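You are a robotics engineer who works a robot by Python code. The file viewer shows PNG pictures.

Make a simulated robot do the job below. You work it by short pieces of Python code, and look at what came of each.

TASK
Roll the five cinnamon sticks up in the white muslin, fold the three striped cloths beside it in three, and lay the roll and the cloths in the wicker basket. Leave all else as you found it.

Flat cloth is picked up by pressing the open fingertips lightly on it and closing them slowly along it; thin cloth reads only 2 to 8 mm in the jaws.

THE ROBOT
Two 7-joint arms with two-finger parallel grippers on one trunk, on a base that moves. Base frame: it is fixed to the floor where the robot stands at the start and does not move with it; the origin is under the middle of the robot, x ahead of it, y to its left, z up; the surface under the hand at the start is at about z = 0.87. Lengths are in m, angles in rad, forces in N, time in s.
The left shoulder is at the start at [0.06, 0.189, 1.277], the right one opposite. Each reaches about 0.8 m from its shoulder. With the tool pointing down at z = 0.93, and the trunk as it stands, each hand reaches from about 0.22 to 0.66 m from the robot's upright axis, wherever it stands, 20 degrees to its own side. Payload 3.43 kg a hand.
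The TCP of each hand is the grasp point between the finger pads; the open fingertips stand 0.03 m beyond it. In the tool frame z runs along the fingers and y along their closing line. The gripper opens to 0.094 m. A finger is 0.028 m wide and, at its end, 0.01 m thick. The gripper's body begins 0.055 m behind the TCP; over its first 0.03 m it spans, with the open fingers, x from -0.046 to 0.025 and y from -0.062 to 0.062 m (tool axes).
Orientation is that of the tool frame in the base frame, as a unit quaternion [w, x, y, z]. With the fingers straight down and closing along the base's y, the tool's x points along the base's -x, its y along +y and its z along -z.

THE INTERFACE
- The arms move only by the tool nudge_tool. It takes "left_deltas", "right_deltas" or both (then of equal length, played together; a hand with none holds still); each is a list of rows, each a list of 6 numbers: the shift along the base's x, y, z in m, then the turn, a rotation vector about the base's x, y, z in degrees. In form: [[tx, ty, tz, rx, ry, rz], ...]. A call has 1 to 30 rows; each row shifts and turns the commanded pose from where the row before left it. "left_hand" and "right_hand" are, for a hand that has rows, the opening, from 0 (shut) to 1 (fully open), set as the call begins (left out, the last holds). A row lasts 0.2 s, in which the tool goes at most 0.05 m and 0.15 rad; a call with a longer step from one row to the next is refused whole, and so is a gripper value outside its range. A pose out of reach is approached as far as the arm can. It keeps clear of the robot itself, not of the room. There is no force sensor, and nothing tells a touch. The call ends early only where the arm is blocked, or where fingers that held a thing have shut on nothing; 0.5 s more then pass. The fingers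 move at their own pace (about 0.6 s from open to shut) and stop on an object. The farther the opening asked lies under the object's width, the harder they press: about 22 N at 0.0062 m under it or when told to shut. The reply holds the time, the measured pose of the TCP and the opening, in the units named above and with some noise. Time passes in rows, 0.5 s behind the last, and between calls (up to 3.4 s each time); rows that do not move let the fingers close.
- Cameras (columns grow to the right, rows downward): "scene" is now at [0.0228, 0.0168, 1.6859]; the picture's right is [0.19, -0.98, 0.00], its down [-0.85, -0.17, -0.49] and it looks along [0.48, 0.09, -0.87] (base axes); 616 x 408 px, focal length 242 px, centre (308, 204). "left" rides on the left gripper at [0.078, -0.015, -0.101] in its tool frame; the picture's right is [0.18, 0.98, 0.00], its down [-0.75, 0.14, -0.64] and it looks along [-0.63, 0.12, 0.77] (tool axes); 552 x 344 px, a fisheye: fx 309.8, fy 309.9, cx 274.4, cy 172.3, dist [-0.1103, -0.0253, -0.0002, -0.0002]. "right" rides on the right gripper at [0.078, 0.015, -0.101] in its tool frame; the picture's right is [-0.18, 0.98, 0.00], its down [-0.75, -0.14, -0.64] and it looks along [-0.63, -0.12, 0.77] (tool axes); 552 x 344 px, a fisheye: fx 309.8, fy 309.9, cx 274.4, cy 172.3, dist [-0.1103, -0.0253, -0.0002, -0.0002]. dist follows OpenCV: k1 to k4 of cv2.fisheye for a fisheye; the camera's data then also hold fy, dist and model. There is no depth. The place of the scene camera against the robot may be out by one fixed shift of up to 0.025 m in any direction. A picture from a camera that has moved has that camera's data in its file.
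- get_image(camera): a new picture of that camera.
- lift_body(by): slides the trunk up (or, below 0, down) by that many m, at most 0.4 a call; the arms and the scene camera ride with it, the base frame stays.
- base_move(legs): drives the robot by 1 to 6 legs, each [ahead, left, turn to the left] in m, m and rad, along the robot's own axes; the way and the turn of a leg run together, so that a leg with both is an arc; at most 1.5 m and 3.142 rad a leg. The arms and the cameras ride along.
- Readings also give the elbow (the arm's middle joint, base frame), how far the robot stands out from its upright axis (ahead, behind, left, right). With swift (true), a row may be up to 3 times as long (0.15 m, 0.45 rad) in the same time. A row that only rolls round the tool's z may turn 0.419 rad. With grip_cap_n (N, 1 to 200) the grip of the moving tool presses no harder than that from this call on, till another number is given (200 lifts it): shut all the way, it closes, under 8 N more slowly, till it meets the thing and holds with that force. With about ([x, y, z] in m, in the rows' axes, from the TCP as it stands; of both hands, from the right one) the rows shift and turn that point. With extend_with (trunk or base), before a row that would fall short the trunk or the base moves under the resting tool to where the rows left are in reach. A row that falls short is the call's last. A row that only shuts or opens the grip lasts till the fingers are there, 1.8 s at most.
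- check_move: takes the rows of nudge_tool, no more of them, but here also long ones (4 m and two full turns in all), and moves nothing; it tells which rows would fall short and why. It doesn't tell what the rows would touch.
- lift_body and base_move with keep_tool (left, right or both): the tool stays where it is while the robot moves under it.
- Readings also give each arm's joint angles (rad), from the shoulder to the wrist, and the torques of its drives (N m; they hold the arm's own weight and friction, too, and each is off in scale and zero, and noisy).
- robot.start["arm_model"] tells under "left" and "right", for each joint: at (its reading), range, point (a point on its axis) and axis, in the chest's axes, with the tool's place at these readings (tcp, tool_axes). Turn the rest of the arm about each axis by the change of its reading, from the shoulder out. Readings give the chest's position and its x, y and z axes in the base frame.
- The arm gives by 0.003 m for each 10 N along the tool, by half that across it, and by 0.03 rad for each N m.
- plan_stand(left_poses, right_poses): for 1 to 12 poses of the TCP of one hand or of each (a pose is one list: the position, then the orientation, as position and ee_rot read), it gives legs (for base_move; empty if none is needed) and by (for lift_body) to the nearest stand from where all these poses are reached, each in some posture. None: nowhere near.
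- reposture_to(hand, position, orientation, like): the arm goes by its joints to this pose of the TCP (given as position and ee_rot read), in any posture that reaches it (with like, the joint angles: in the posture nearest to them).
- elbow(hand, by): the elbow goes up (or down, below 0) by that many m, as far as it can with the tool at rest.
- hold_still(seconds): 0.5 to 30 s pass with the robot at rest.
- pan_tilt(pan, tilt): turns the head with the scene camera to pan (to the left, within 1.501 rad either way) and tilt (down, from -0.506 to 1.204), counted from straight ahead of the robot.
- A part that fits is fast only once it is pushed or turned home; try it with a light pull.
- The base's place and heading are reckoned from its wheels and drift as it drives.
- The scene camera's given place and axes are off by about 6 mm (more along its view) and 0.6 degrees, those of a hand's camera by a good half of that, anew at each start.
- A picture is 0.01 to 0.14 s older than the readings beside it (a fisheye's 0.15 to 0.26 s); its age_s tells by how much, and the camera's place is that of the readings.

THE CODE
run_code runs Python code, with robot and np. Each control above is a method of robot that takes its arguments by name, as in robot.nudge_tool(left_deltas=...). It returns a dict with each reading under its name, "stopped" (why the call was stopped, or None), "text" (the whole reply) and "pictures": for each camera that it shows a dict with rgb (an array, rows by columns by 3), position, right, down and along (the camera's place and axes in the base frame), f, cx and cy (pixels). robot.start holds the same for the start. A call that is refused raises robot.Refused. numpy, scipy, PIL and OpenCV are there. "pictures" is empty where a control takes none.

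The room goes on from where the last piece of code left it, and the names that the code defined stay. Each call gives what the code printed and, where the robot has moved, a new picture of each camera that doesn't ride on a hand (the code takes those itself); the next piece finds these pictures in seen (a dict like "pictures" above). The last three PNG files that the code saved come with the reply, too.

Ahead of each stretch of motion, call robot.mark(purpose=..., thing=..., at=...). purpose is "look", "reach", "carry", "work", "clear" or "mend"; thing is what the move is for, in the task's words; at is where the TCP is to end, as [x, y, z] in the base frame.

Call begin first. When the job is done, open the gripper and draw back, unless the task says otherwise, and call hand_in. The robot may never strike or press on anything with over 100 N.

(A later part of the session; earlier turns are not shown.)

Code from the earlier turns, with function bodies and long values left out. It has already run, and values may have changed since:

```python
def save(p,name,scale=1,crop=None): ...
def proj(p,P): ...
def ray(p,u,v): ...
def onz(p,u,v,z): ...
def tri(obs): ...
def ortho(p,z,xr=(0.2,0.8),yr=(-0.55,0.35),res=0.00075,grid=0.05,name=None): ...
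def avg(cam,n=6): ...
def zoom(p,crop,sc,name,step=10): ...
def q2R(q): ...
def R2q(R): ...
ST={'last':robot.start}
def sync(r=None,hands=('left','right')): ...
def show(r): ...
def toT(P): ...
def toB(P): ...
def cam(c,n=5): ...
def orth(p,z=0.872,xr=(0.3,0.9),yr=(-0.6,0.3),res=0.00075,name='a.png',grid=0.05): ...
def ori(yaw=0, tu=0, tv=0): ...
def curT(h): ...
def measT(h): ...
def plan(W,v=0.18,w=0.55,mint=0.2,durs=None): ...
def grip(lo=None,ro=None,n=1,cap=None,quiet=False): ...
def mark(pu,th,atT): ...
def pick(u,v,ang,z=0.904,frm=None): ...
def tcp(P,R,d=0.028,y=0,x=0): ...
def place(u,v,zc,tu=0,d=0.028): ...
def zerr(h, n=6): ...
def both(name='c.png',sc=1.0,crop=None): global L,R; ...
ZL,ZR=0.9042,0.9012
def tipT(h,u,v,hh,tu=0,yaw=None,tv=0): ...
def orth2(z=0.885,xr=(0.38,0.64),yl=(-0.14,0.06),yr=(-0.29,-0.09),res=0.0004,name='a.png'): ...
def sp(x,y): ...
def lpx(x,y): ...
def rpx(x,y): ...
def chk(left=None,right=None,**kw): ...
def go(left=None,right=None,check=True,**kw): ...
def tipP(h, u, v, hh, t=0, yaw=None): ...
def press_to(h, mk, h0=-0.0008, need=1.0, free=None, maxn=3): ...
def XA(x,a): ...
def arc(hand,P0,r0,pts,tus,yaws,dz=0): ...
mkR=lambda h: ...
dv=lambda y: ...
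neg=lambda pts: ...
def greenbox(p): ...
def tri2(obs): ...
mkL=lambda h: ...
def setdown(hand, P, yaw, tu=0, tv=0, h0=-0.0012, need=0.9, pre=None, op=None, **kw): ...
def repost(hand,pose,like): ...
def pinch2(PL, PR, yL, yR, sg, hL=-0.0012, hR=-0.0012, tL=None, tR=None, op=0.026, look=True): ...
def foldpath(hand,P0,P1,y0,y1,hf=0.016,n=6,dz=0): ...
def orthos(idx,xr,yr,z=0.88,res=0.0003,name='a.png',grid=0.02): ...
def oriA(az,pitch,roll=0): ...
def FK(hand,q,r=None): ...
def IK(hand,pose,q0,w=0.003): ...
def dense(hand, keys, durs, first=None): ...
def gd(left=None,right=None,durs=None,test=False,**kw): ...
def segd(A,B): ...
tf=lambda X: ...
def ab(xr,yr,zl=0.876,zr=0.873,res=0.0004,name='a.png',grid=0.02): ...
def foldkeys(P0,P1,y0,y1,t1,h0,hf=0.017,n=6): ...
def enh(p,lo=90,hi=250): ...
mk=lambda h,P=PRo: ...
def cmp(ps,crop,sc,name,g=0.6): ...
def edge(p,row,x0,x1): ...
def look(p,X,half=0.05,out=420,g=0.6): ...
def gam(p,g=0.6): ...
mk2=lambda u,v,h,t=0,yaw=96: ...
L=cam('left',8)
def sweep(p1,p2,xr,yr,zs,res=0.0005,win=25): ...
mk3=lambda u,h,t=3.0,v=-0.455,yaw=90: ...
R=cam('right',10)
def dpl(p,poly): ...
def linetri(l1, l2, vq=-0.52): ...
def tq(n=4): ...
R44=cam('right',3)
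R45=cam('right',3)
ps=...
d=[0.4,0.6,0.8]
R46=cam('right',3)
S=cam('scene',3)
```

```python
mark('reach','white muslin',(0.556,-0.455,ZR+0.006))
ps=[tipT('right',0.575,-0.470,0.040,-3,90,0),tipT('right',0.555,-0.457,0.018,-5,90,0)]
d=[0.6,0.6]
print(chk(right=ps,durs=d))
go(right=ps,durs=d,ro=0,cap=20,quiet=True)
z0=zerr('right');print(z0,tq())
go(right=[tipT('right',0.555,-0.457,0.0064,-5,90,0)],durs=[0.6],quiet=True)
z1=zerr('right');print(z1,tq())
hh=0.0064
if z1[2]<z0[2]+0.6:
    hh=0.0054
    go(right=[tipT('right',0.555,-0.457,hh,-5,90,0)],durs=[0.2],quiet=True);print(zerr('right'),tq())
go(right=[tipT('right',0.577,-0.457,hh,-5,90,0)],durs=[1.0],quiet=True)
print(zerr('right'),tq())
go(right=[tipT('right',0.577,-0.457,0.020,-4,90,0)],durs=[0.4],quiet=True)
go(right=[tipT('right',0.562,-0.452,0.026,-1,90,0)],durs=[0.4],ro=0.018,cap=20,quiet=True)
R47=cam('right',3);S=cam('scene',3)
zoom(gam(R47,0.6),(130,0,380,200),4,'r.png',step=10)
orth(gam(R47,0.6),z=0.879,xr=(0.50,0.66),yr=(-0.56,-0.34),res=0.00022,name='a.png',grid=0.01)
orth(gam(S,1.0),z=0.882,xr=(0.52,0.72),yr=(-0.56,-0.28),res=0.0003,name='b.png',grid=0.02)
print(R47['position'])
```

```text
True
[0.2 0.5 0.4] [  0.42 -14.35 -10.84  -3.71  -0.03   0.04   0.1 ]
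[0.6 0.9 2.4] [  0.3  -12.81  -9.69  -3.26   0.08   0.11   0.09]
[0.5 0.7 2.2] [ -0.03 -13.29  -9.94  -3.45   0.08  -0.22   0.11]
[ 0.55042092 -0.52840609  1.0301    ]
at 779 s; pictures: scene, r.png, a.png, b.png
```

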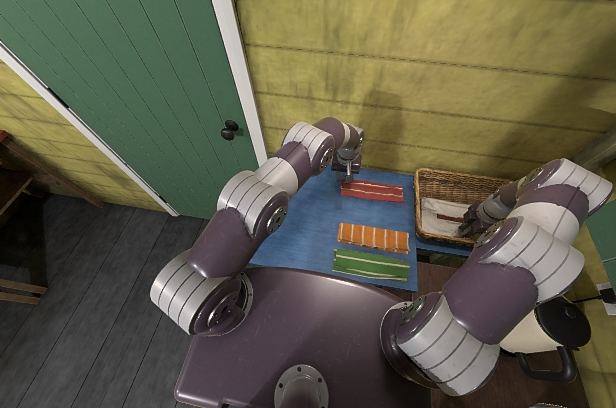

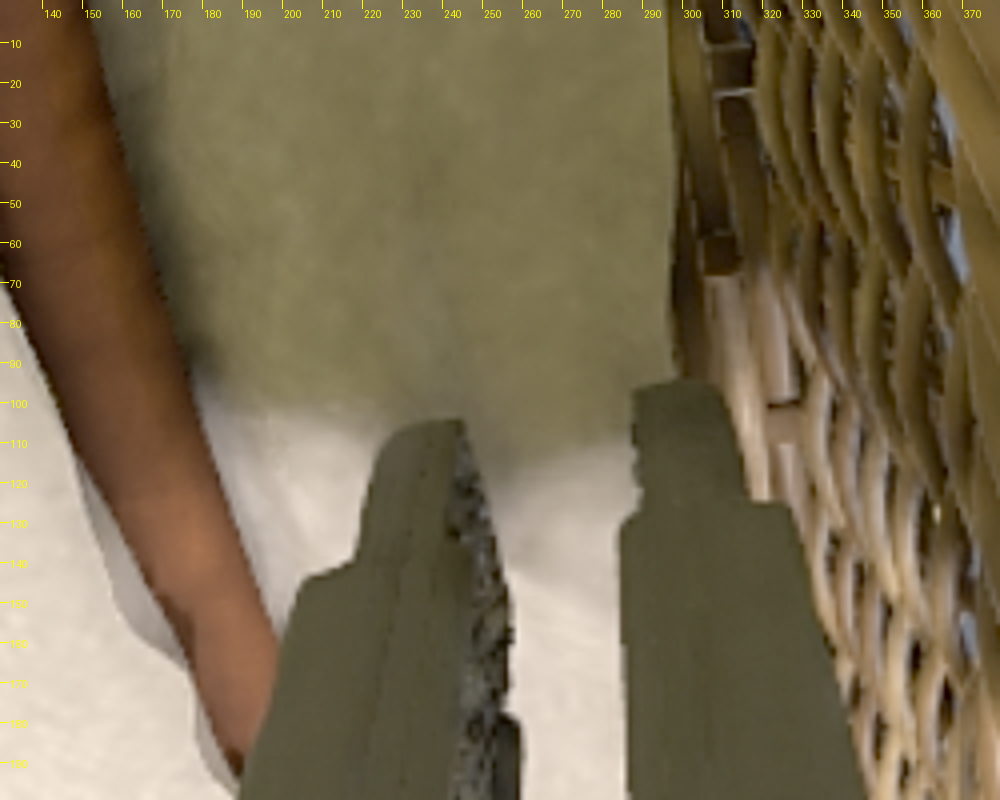

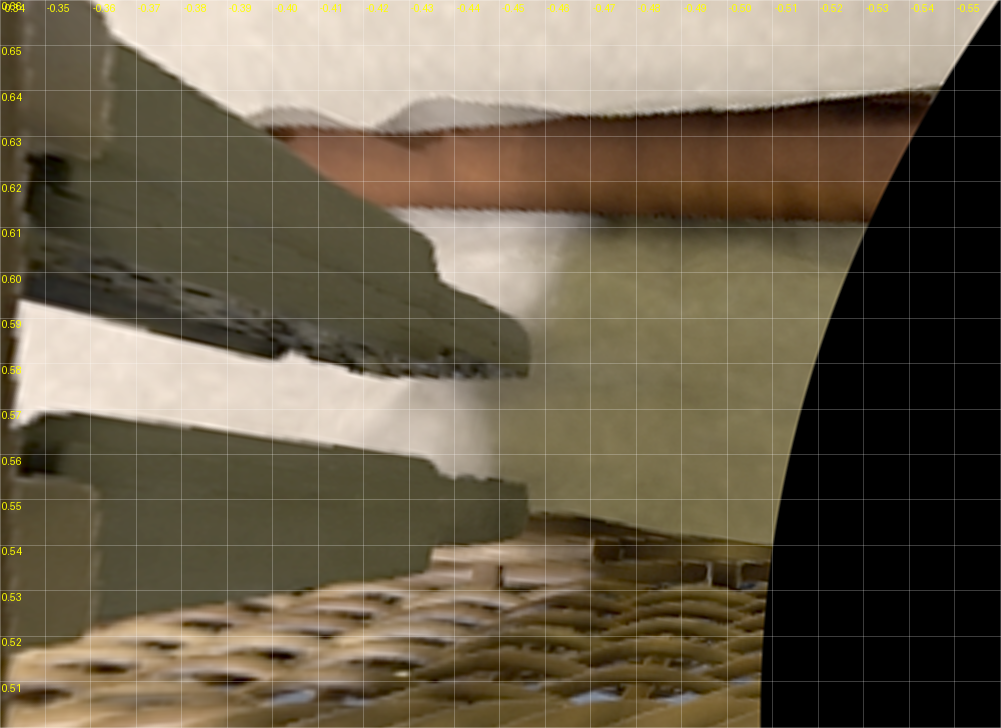

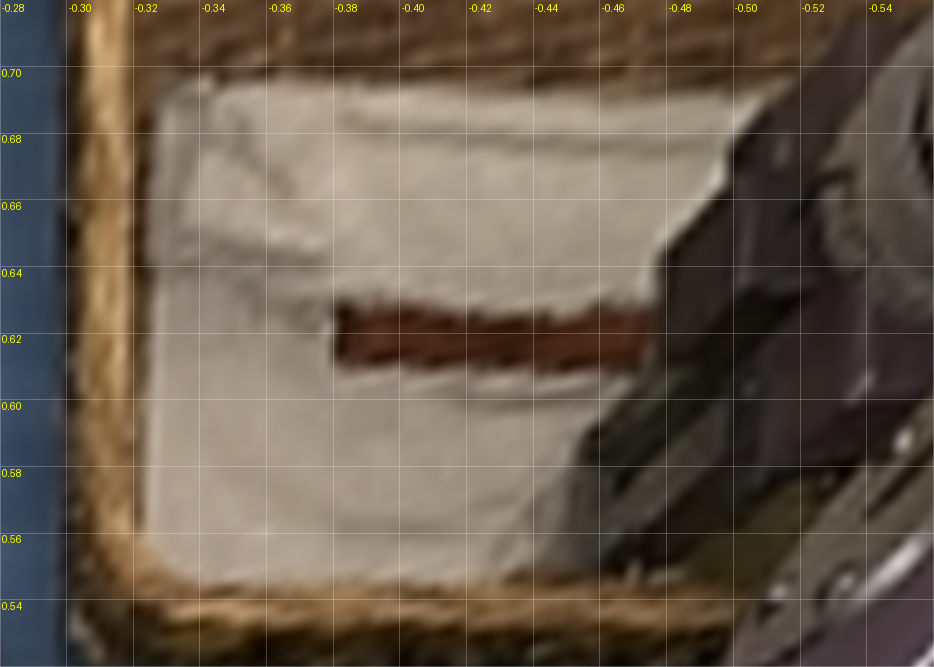

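```python
ps=[tipT('right',0.5528,-0.456,0.016,0,90,0),tipT('right',0.5528,-0.456,0.0058,0,90,0),tipT('right',0.557,-0.456,0.0053,2.5,90,0)]
go(right=ps,durs=[0.4,0.6,0.4],quiet=True)
print(ST['last']['right_opening'],zerr('right'),tq())
R48=cam('right',3)
zoom(gam(R48,0.6),(170,20,380,180),5,'r.png',step=10)
orth(gam(R48,0.6),z=0.877,xr=(0.50,0.66),yr=(-0.56,-0.38),res=0.0002,name='a.png',grid=0.01)
```

```text
0.0184 [1.  0.4 2. ] [  0.68 -13.55 -10.1   -3.61   0.06  -0.54   0.12]
at 781 s; pictures: scene, r.png, a.png
```

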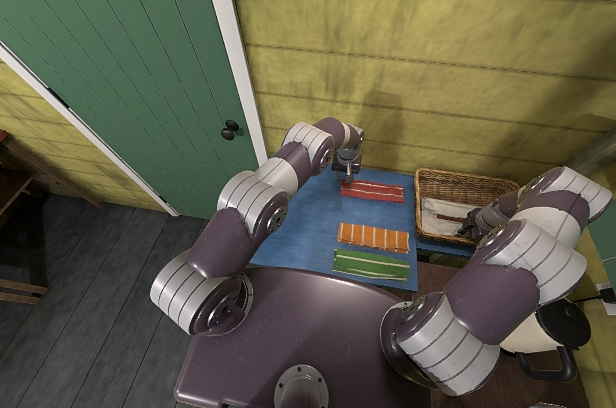

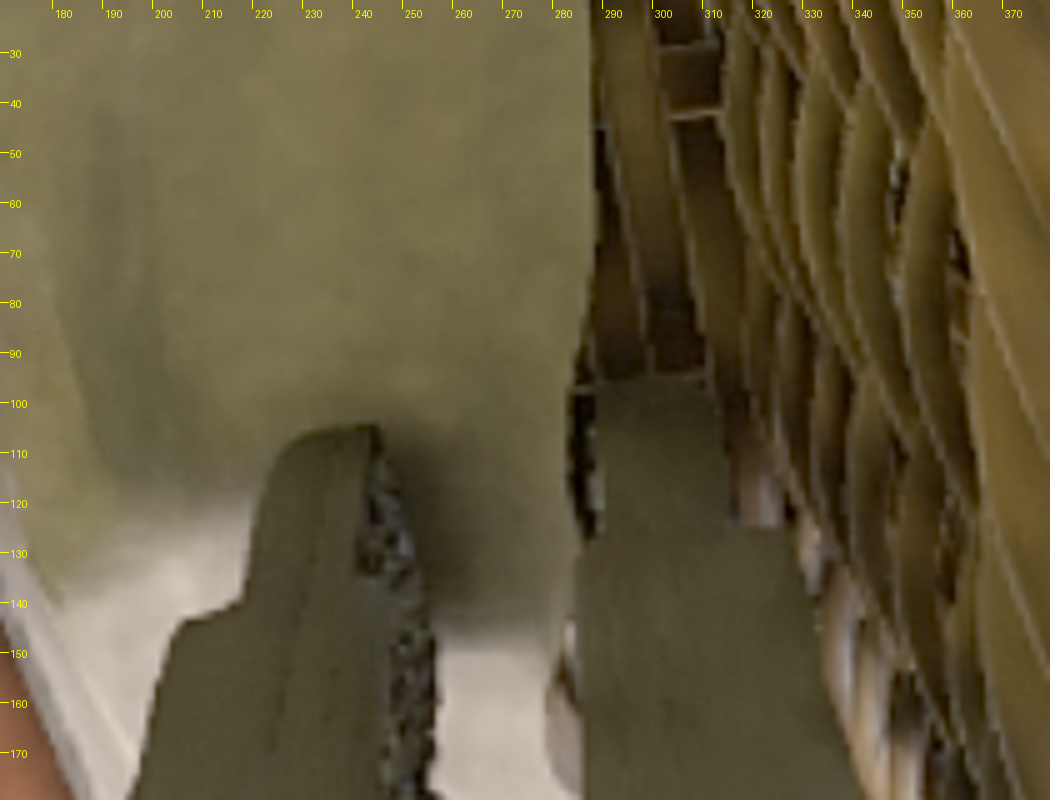

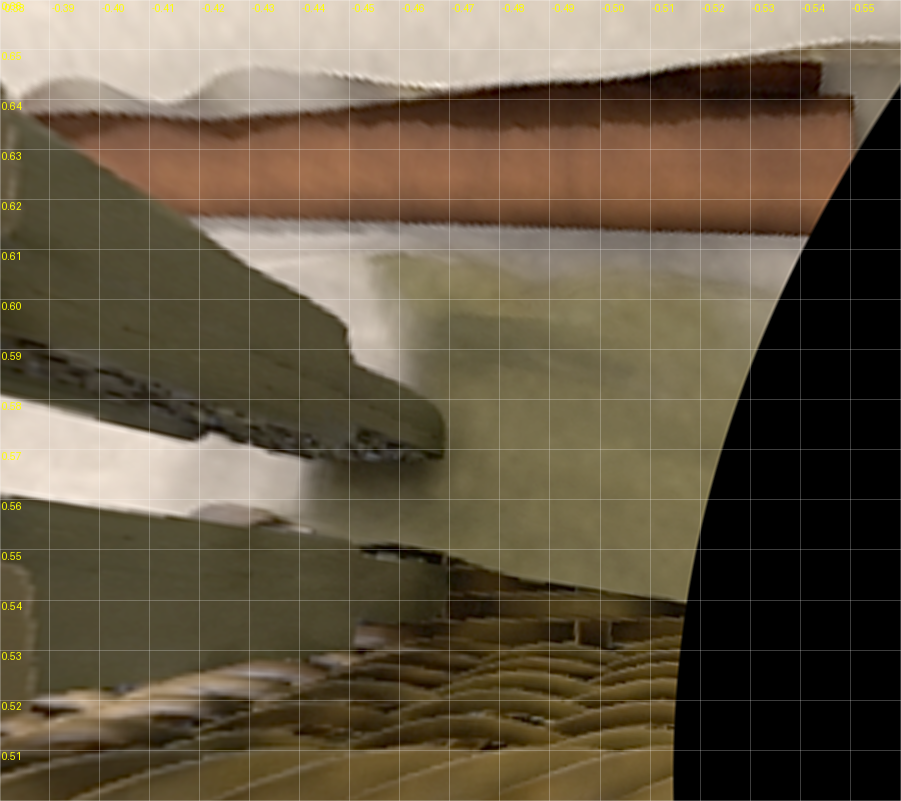

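```python
ps=[tipT('right',0.5580,-0.456,0.0053,2.5,90,0),tipT('right',0.5655,-0.456,0.0055,2.5,90,0),tipT('right',0.5655,-0.456,0.0055,2.5,90,0)]
go(right=ps,durs=[0.2,0.8,0.4],ro=0,cap=9,quiet=True)
print(ST['last']['right_opening'],zerr('right'),tq())
R49=cam('right',3)
zoom(gam(R49,0.6),(170,20,380,180),5,'r.png',step=10)
```

```text
0.0018 [1.2 0.4 2.3] [  0.59 -12.61  -9.21  -3.15   0.03  -0.16   0.11]
at 784 s; pictures: scene, r.png
```

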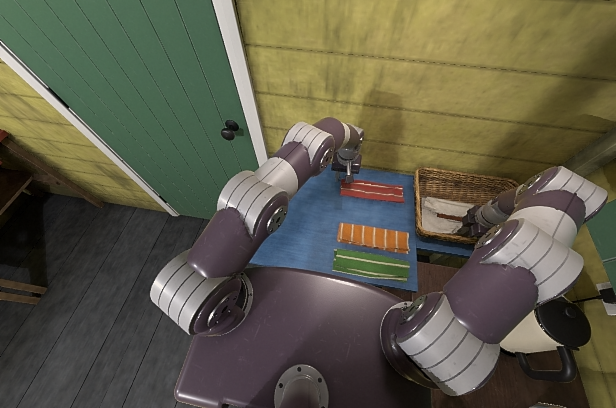

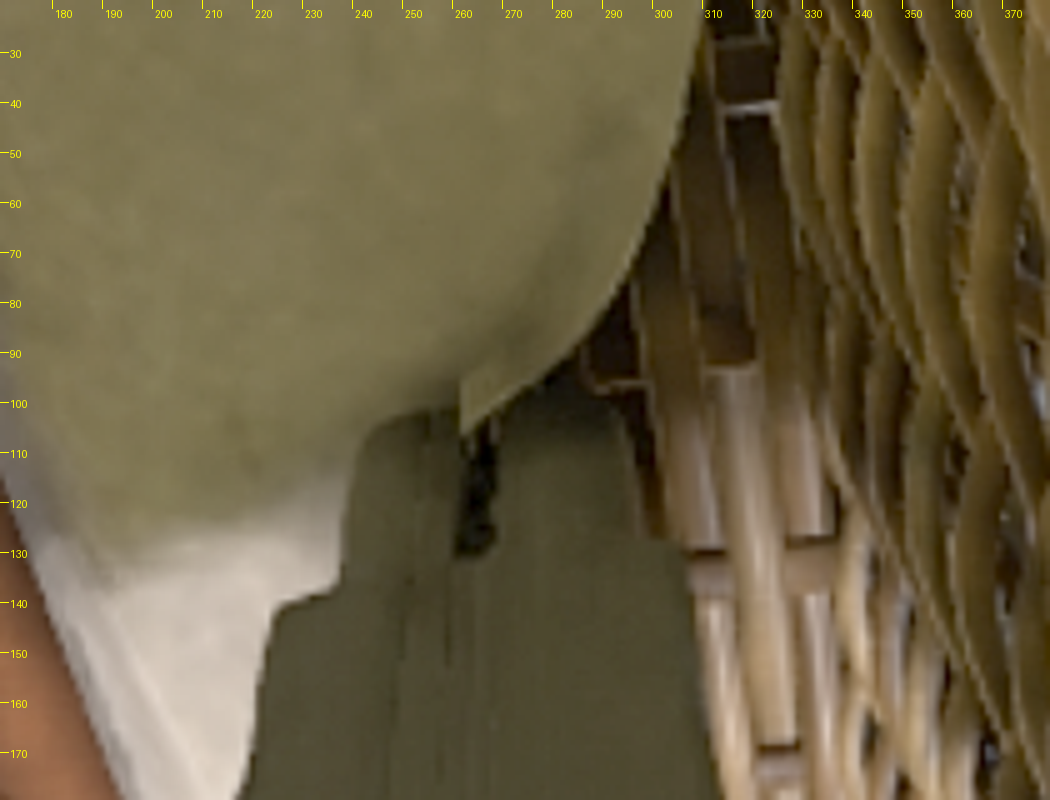

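```python
mark('work','roll',(0.663,-0.455,ZR+0.038))
ps=[tipT('right',0.568,-0.456,0.030,2,90,0),tipT('right',0.584,-0.455,0.058,1,90,0),tipT('right',0.610,-0.454,0.071,0,90,0),tipT('right',0.637,-0.453,0.066,0,90,0),tipT('right',0.654,-0.453,0.052,0,90,0)]
d=[0.6,0.6,0.6,0.6,0.6]
print(chk(right=ps,durs=d))
go(right=ps,durs=d,ro=0,cap=15,quiet=True)
print(ST['last']['right_opening'],zerr('right'))
R50=cam('right',3);S=cam('scene',3)
zoom(gam(R50,0.8),(100,0,490,240),3,'r.png',step=10)
orth(gam(R50,0.7),z=0.896,xr=(0.54,0.74),yr=(-0.60,-0.32),res=0.00026,name='a.png',grid=0.01)
orth(gam(S,1.0),z=0.895,xr=(0.52,0.80),yr=(-0.62,-0.28),res=0.0004,name='b.png',grid=0.02)
```

```text
True
0.0016 [0.2 0.4 0.6]
at 788 s; pictures: scene, r.png, a.png, b.png
```

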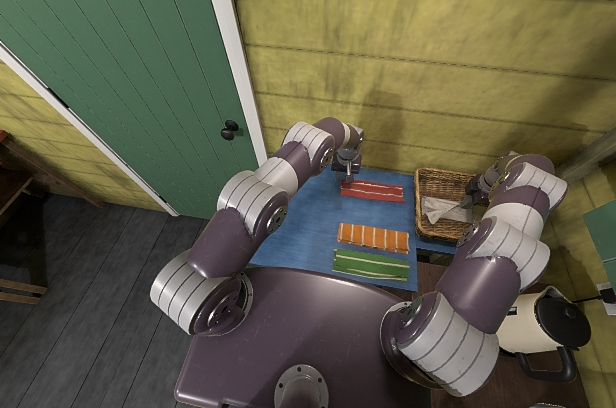

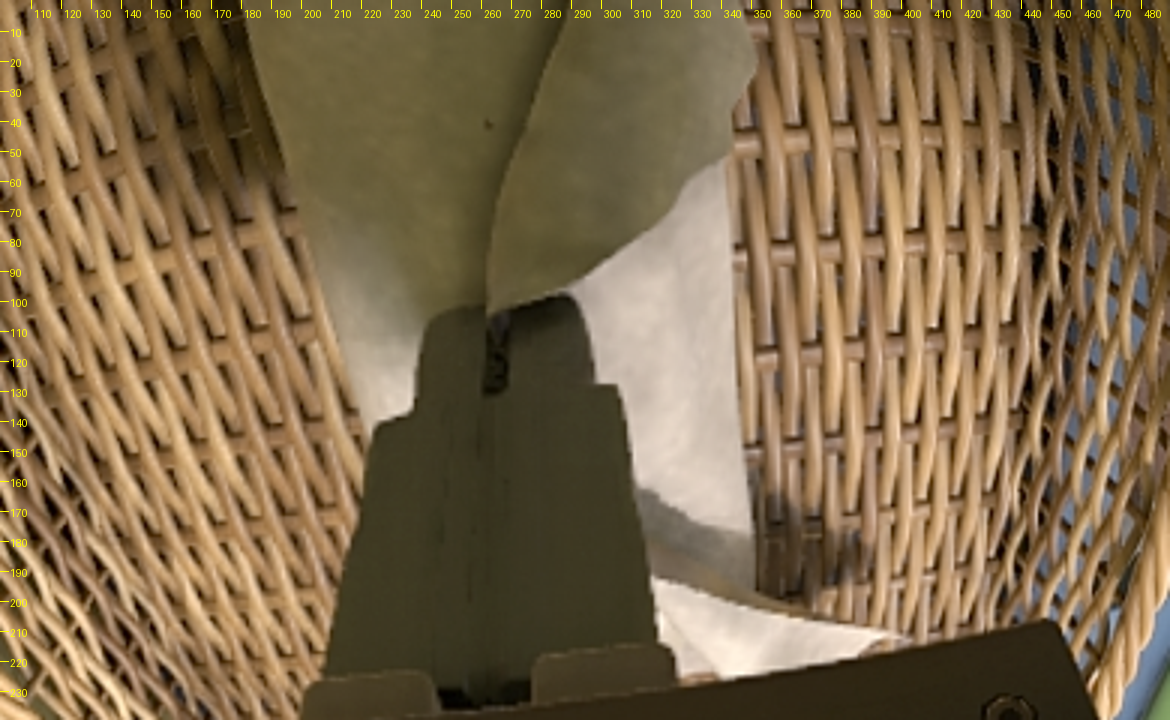

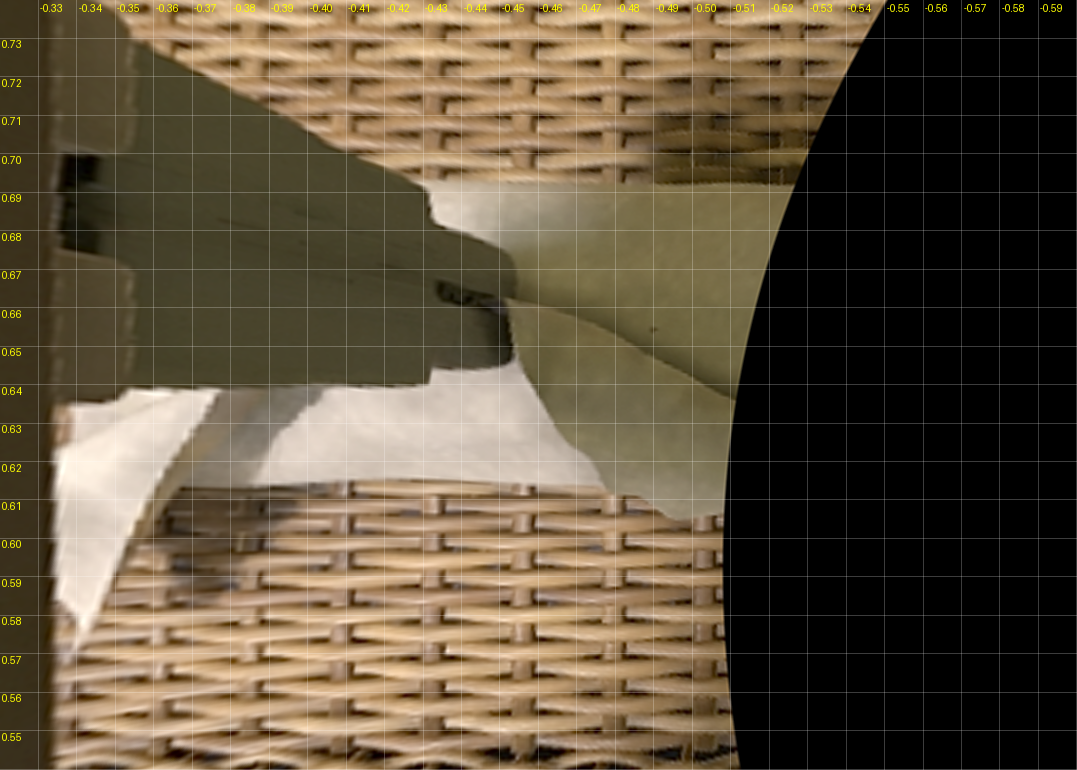

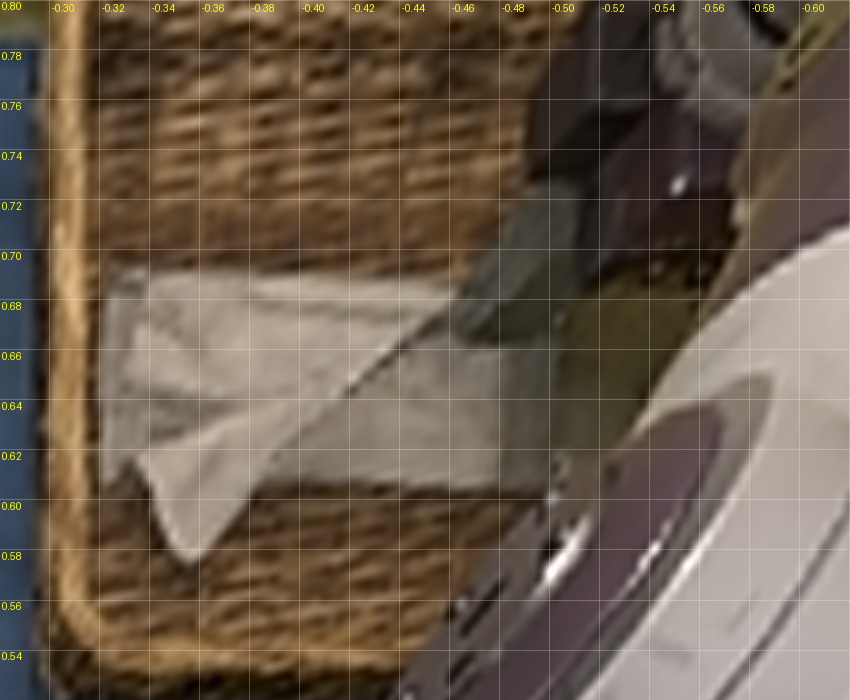

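```python
go(right=[tipT('right',0.664,-0.453,0.0395,1,90,-1)],durs=[0.6],quiet=True)
print(zerr('right'),tq())
mark('work','white muslin',(0.68,-0.56,ZR+0.035))
keys=[(0.664,-0.453,0.0395,1.4,90),(0.676,-0.454,0.0375,4,90),(0.682,-0.465,0.0365,5.5,90),(0.680,-0.50,0.0370,9,90),(0.678,-0.53,0.0372,12,90)]
durs=[0.4,0.4,0.6,0.6]
print(gd(None,keys,durs,test=True))
gd(None,keys,durs,ro=0.018,cap=20,quiet=True)
print(ST['last']['right_opening'],zerr('right'),tq())
R51=cam('right',3);S=cam('scene',3)
zoom(gam(R51,0.7),(130,0,520,240),3,'r.png',step=10)
orth(gam(R51,0.7),z=0.898,xr=(0.56,0.74),yr=(-0.63,-0.38),res=0.00024,name='a.png',grid=0.01)
orth(gam(S,1.0),z=0.895,xr=(0.52,0.80),yr=(-0.62,-0.28),res=0.0004,name='b.png',grid=0.02)
print(R51['position'])
```

```text
[1.3 0.3 0.9] [  0.46 -15.97 -12.03  -5.04   0.1    0.     0.09]
True
0.0176 [1.3 0.9 0.4] [  0.14 -16.66 -11.76  -4.49  -0.08  -0.29   0.19]
[ 0.64173964 -0.59084503  1.0439    ]
at 793 s; pictures: scene, r.png, a.png, b.png
```

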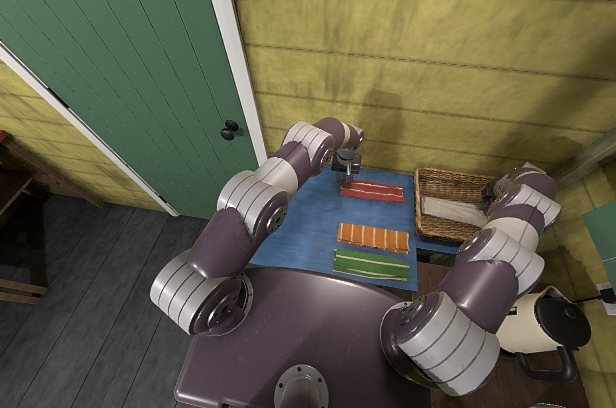

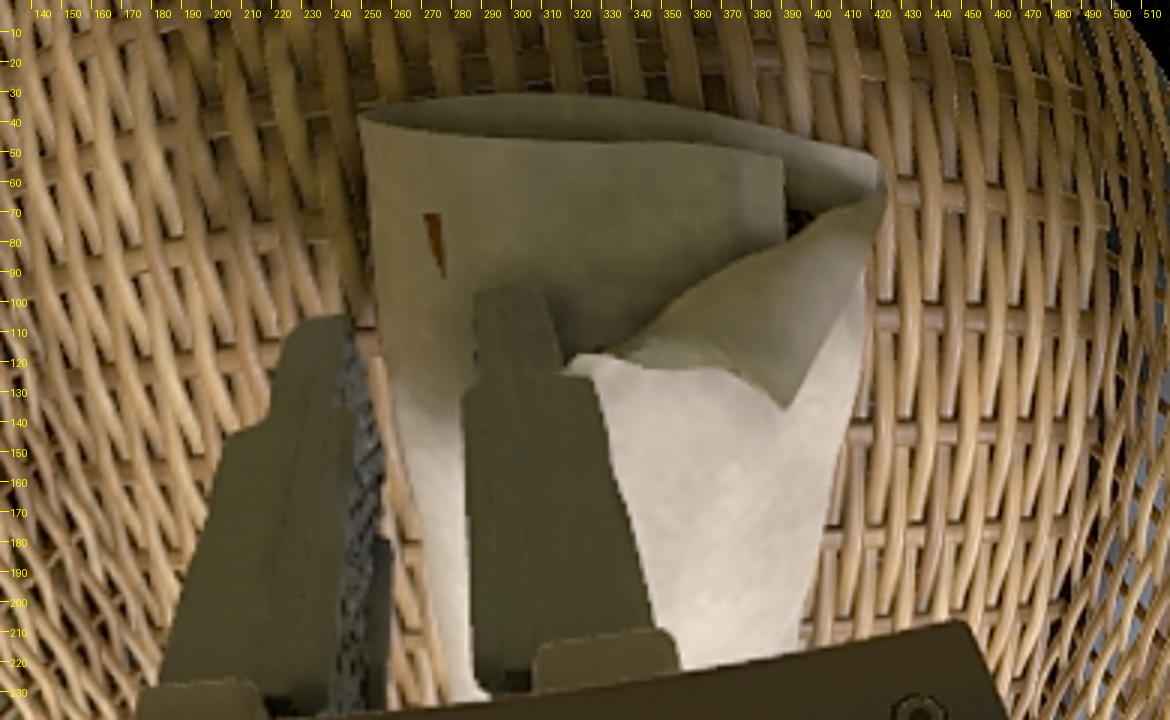

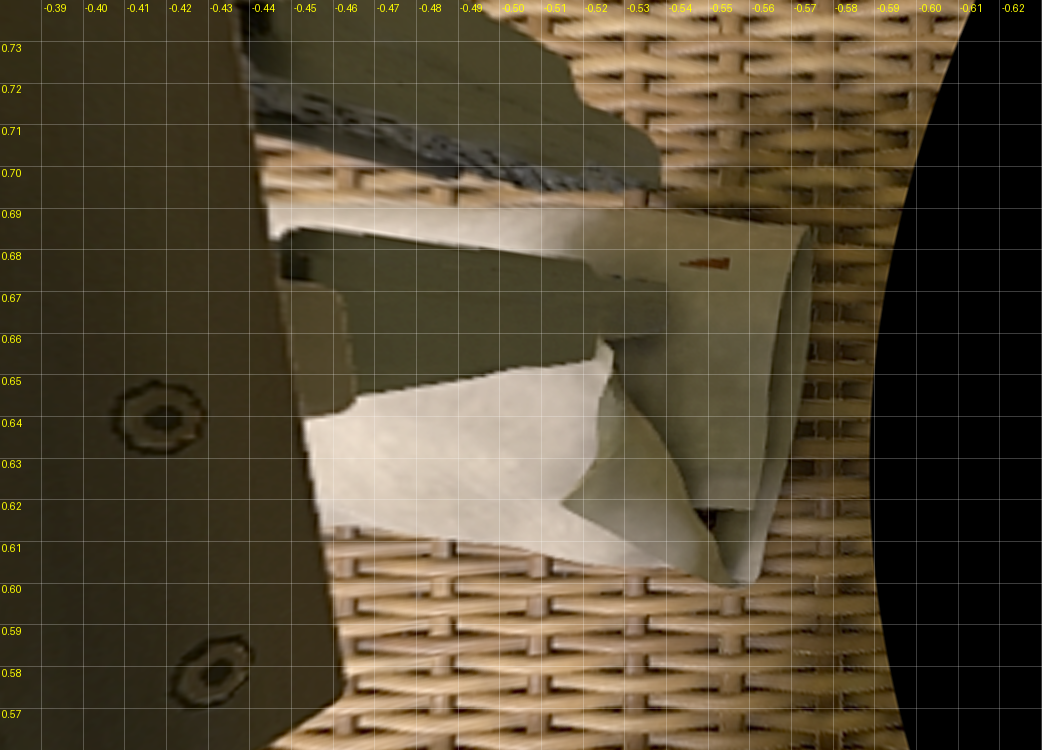

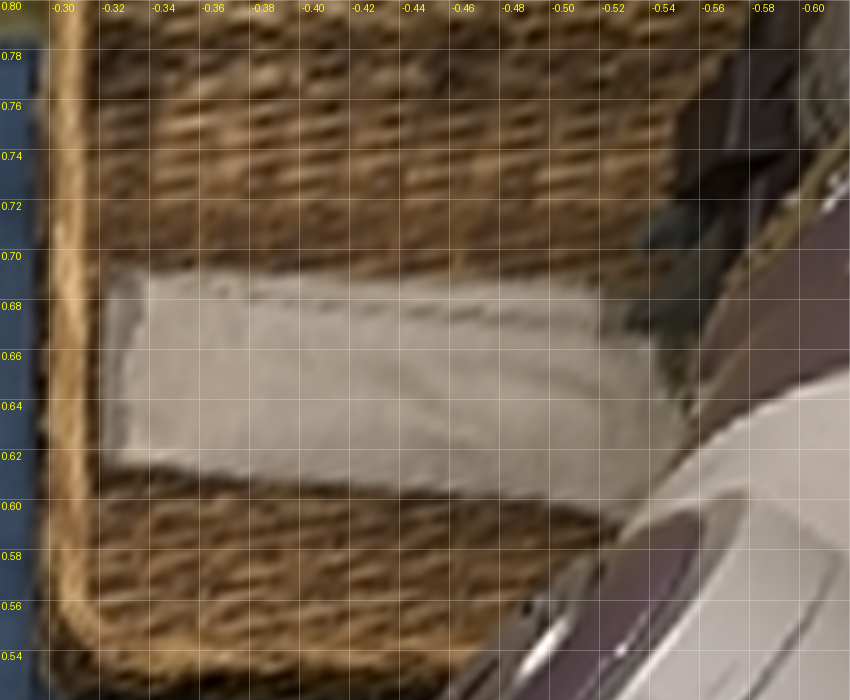

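```python
mark('work','white muslin',(0.678,-0.565,ZR+0.04))
keys=[(0.678,-0.53,0.0372,12,90),(0.674,-0.524,0.056,11,90),(0.635,-0.492,0.054,6,90),(0.617,-0.490,0.034,6,90)]
durs=[0.4,0.6,0.6]
print(gd(None,keys,durs,test=True))
gd(None,keys,durs,quiet=True)
print(zerr('right'),tq())
R52=cam('right',3)
zoom(gam(R52,0.6),(100,0,420,240),3,'r.png',step=10)
orth(gam(R52,0.7),z=0.900,xr=(0.56,0.72),yr=(-0.60,-0.38),res=0.00022,name='a.png',grid=0.01)
print(R52['position'])
```

```text
True
[0.5 0.9 0.4] [  0.31 -14.74 -11.44  -4.31  -0.07  -0.08   0.12]
[ 0.59142747 -0.55894447  1.0394    ]
at 795 s; pictures: scene, r.png, a.png
```

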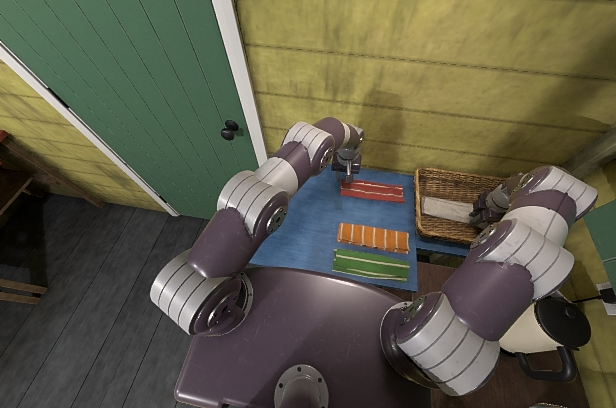

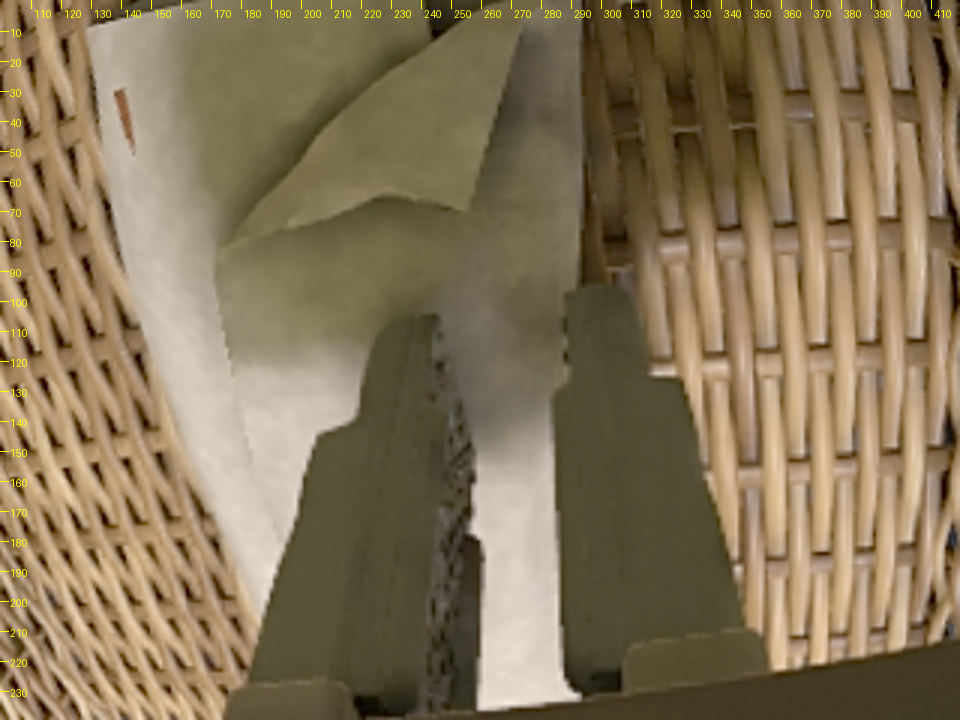

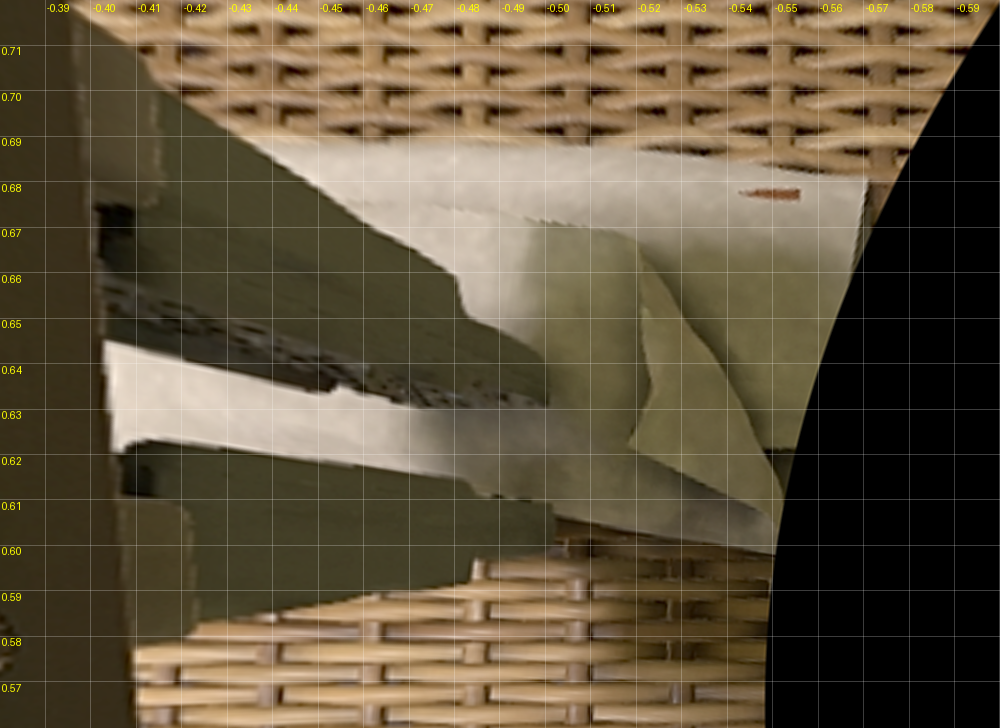

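```python
keys=[(0.617,-0.490,0.034,6,90),(0.619,-0.501,0.0312,6,90),(0.627,-0.522,0.032,7,90),(0.650,-0.544,0.036,12,90),(0.677,-0.561,0.038,18.5,90),(0.690,-0.566,0.040,21,90)]
durs=[0.4,0.6,0.6,0.6,0.4]
print(gd(None,keys,durs,test=True))
gd(None,keys,durs,quiet=True)
print(zerr('right'),tq())
R53=cam('right',3);S=cam('scene',3)
zoom(gam(R53,0.7),(130,0,520,240),3,'r.png',step=10)
orth(gam(R53,0.7),z=0.898,xr=(0.56,0.74),yr=(-0.63,-0.38),res=0.00024,name='a.png',grid=0.01)
orth(gam(S,1.0),z=0.895,xr=(0.52,0.80),yr=(-0.62,-0.28),res=0.0004,name='b.png',grid=0.02)
print(R53['position'])
```

```text
True
[ 1.7 -0.2  0.7] [  0.24 -16.97 -12.65  -5.35  -0.02  -0.44   0.09]
[ 0.63767704 -0.61413484  1.0471    ]
at 798 s; pictures: scene, r.png, a.png, b.png
```

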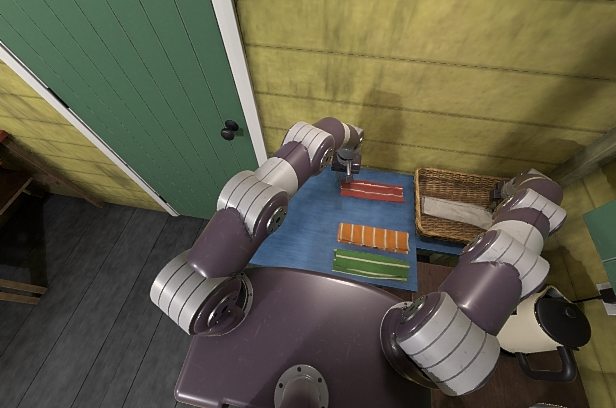

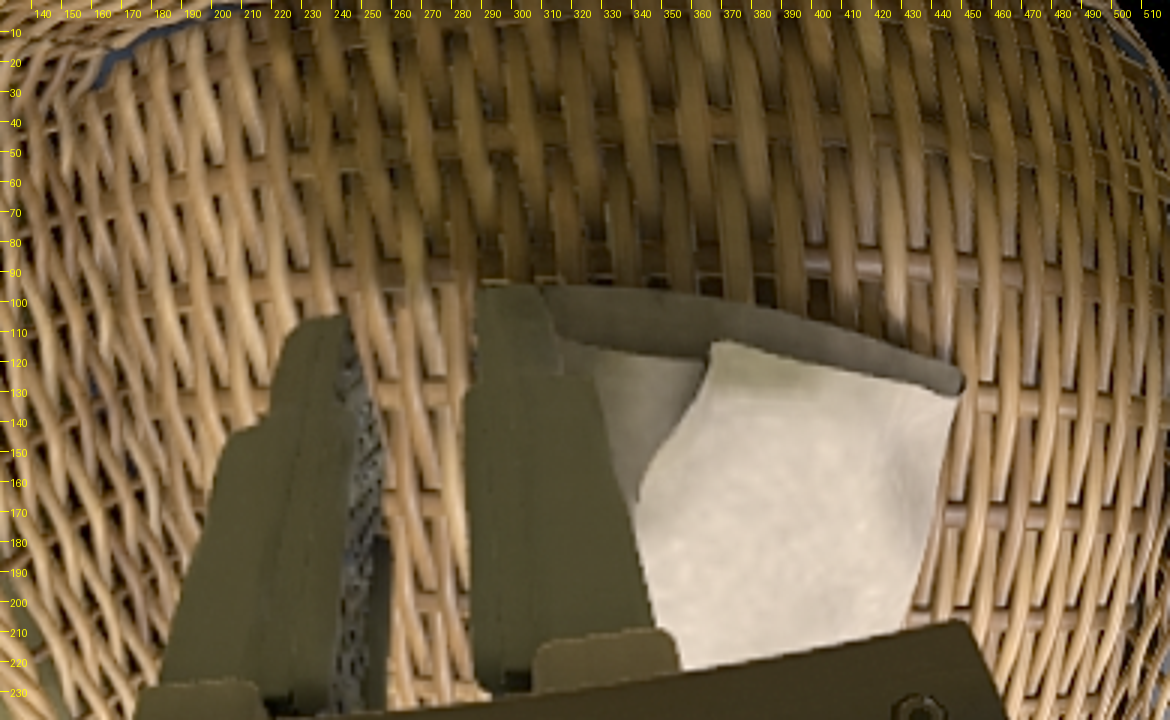

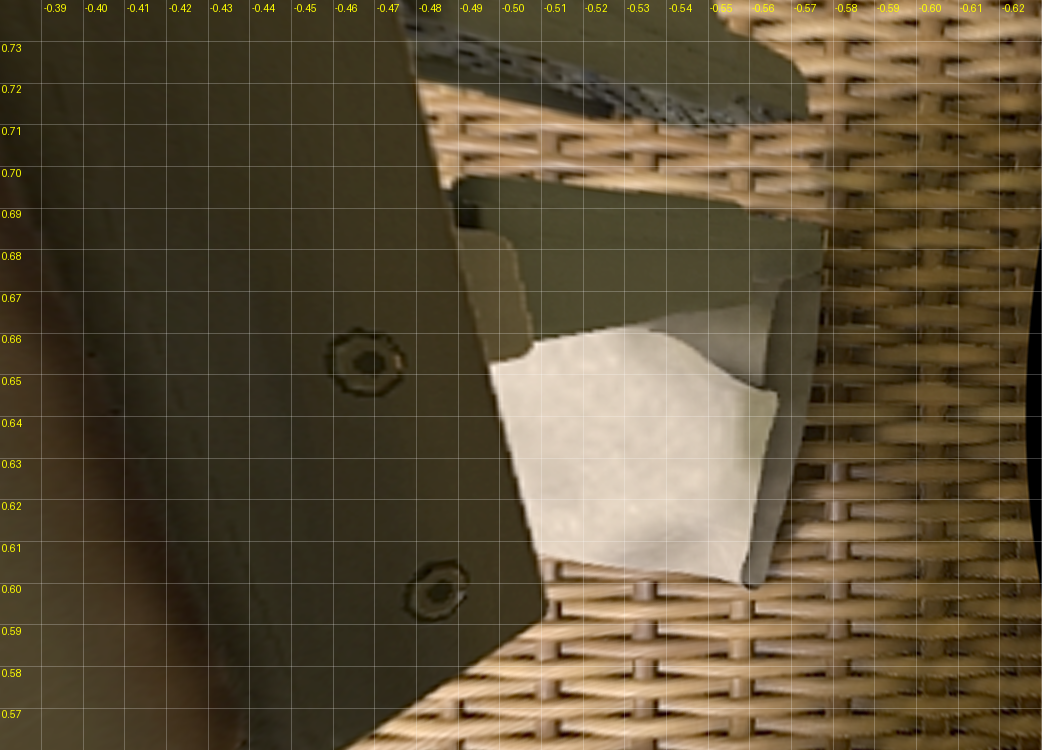

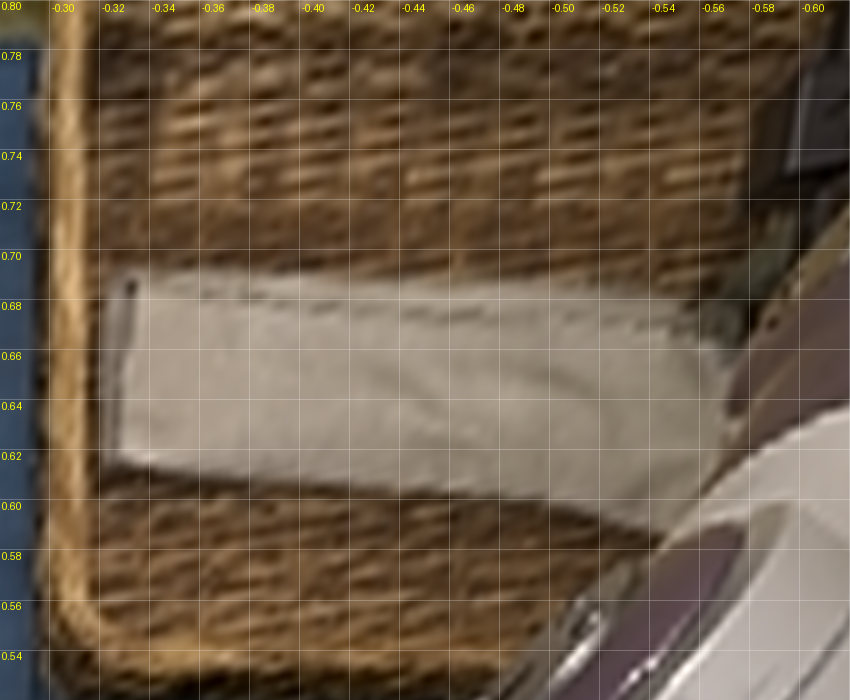

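```python
mark('work','roll',(0.63,-0.541,ZR+0.036))
keys=[(0.690,-0.566,0.040,21,90),(0.680,-0.560,0.066,18,90),(0.615,-0.545,0.062,6,90),(0.572,-0.541,0.036,0,90),(0.570,-0.541,0.014,0,90),(0.584,-0.541,0.0165,1,90),(0.590,-0.541,0.0225,2,90),(0.607,-0.541,0.0298,3,90),(0.626,-0.541,0.0345,5.5,90),(0.640,-0.541,0.0365,8.5,90),(0.640,-0.535,0.062,8.5,90)]
durs=[0.4,0.8,0.6,0.6,0.6,0.4,0.6,0.6,0.4,0.6]
print(gd(None,keys,durs,test=True))
gd(None,keys,durs,quiet=True)
print(zerr('right'),tq())
R54=cam('right',3);S=cam('scene',3)
zoom(gam(R54,0.7),(100,0,460,240),3,'r.png',step=10)
orth(gam(R54,0.7),z=0.898,xr=(0.56,0.74),yr=(-0.63,-0.38),res=0.00024,name='a.png',grid=0.01)
orth(gam(S,1.0),z=0.895,xr=(0.52,0.80),yr=(-0.62,-0.28),res=0.0004,name='b.png',grid=0.02)
print(R54['position'])
```

```text
True
[0.6 1.1 0.1] [  1.14 -15.82 -12.69  -4.51   0.06  -0.14   0.04]
[ 0.61023069 -0.59973526  1.0683    ]
at 804 s; pictures: scene, r.png, a.png, b.png
```

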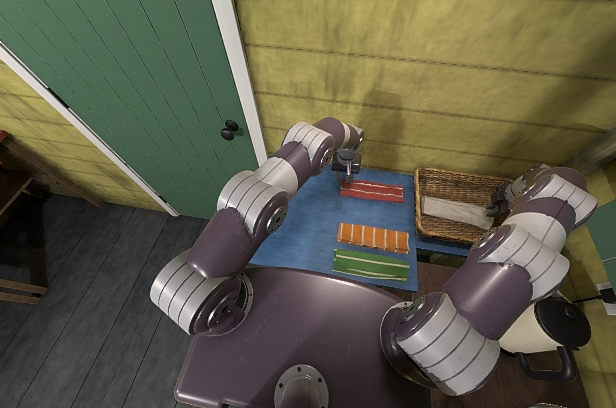

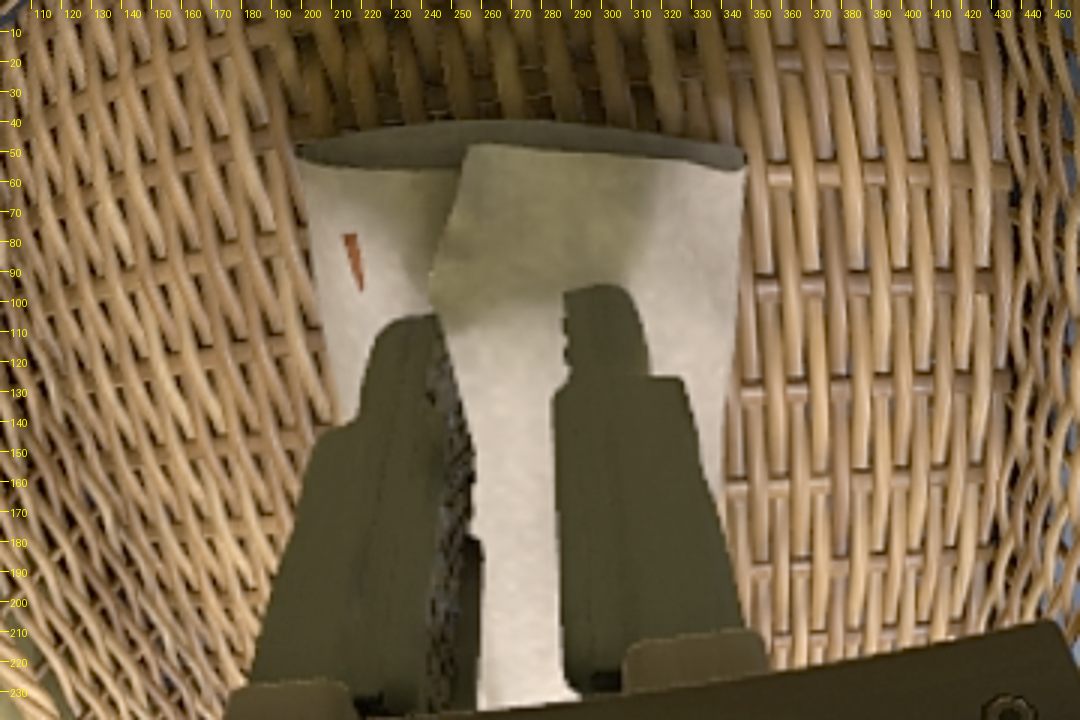

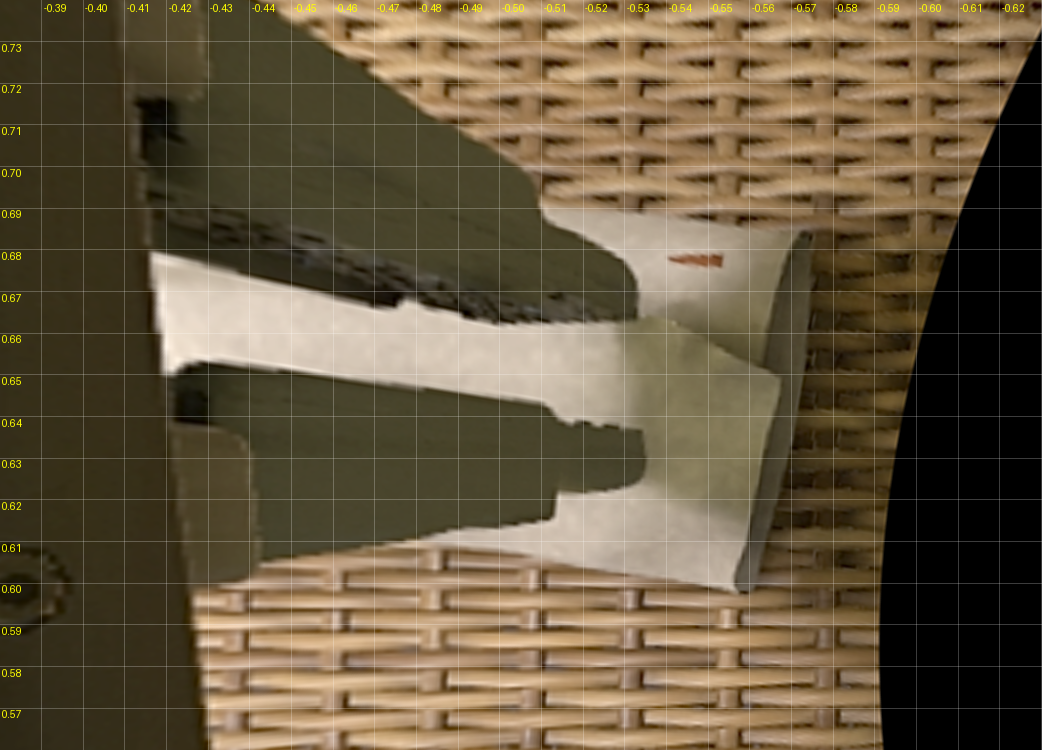

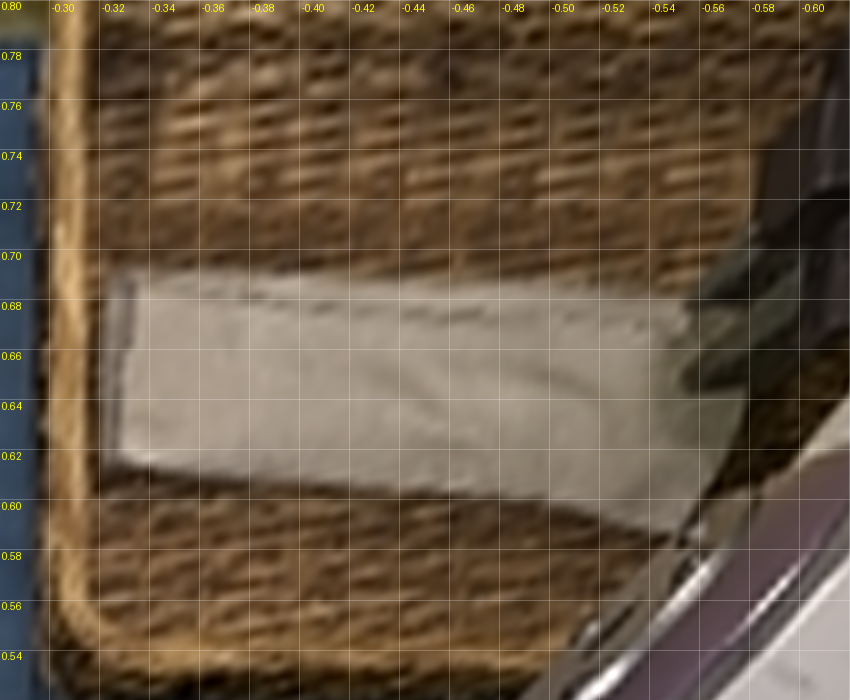

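```python
keys=[(0.640,-0.535,0.062,8.5,90),(0.645,-0.49,0.110,5,80),(0.675,-0.34,0.128,1,35),(0.70,-0.245,0.112,0,3),(0.70,-0.222,0.065,0,0)]
durs=[0.6,1.2,1.0,0.6]
print(gd(None,keys,durs,test=True))
mark('reach','red striped cloth',(0.70,-0.215,ZR+0.004))
gd(None,keys,durs,ro=0.030,cap=20)
both('c.png',1.0)
S=cam('scene',5)
orth(gam(S,1.0),z=0.880,xr=(0.32,0.82),yr=(-0.68,0.08),res=0.0007,name='b.png',grid=0.02)
orth(gam(L,0.8),z=0.882,xr=(0.62,0.78),yr=(-0.12,0.08),res=0.0002,name='a.png',grid=0.01)
print(L['position'],R['position'])
```

```text
True
t 809.1 stopped None
left [0.6849 0.0663 0.9637] err mm [-0.5 -0.3 -0.5] deg [-0.1  0.1 -0.1] open 0.0342 q [-0.4   1.25  0.18  0.87  0.    0.79  0.4 ] tau [-0.03, -16.86, -9.49, -6.1, -0.01, 0.02, 0.14]
right [ 0.7202 -0.1412  0.9664] err mm [-0.4  0.1  0.2] deg [ 0.1 -0.1 -0.2] open 0.0297 q [ 0.09  1.16  0.22  0.99  0.    0.76 -0.09] tau [0.52, -15.17, -11.67, -4.16, 0.11, 0.0, 0.04]
[ 0.60495876 -0.02323262  1.0614    ] [ 0.6230988  -0.20676591  1.0679    ]
at 809 s; pictures: scene, c.png, b.png, a.png
```

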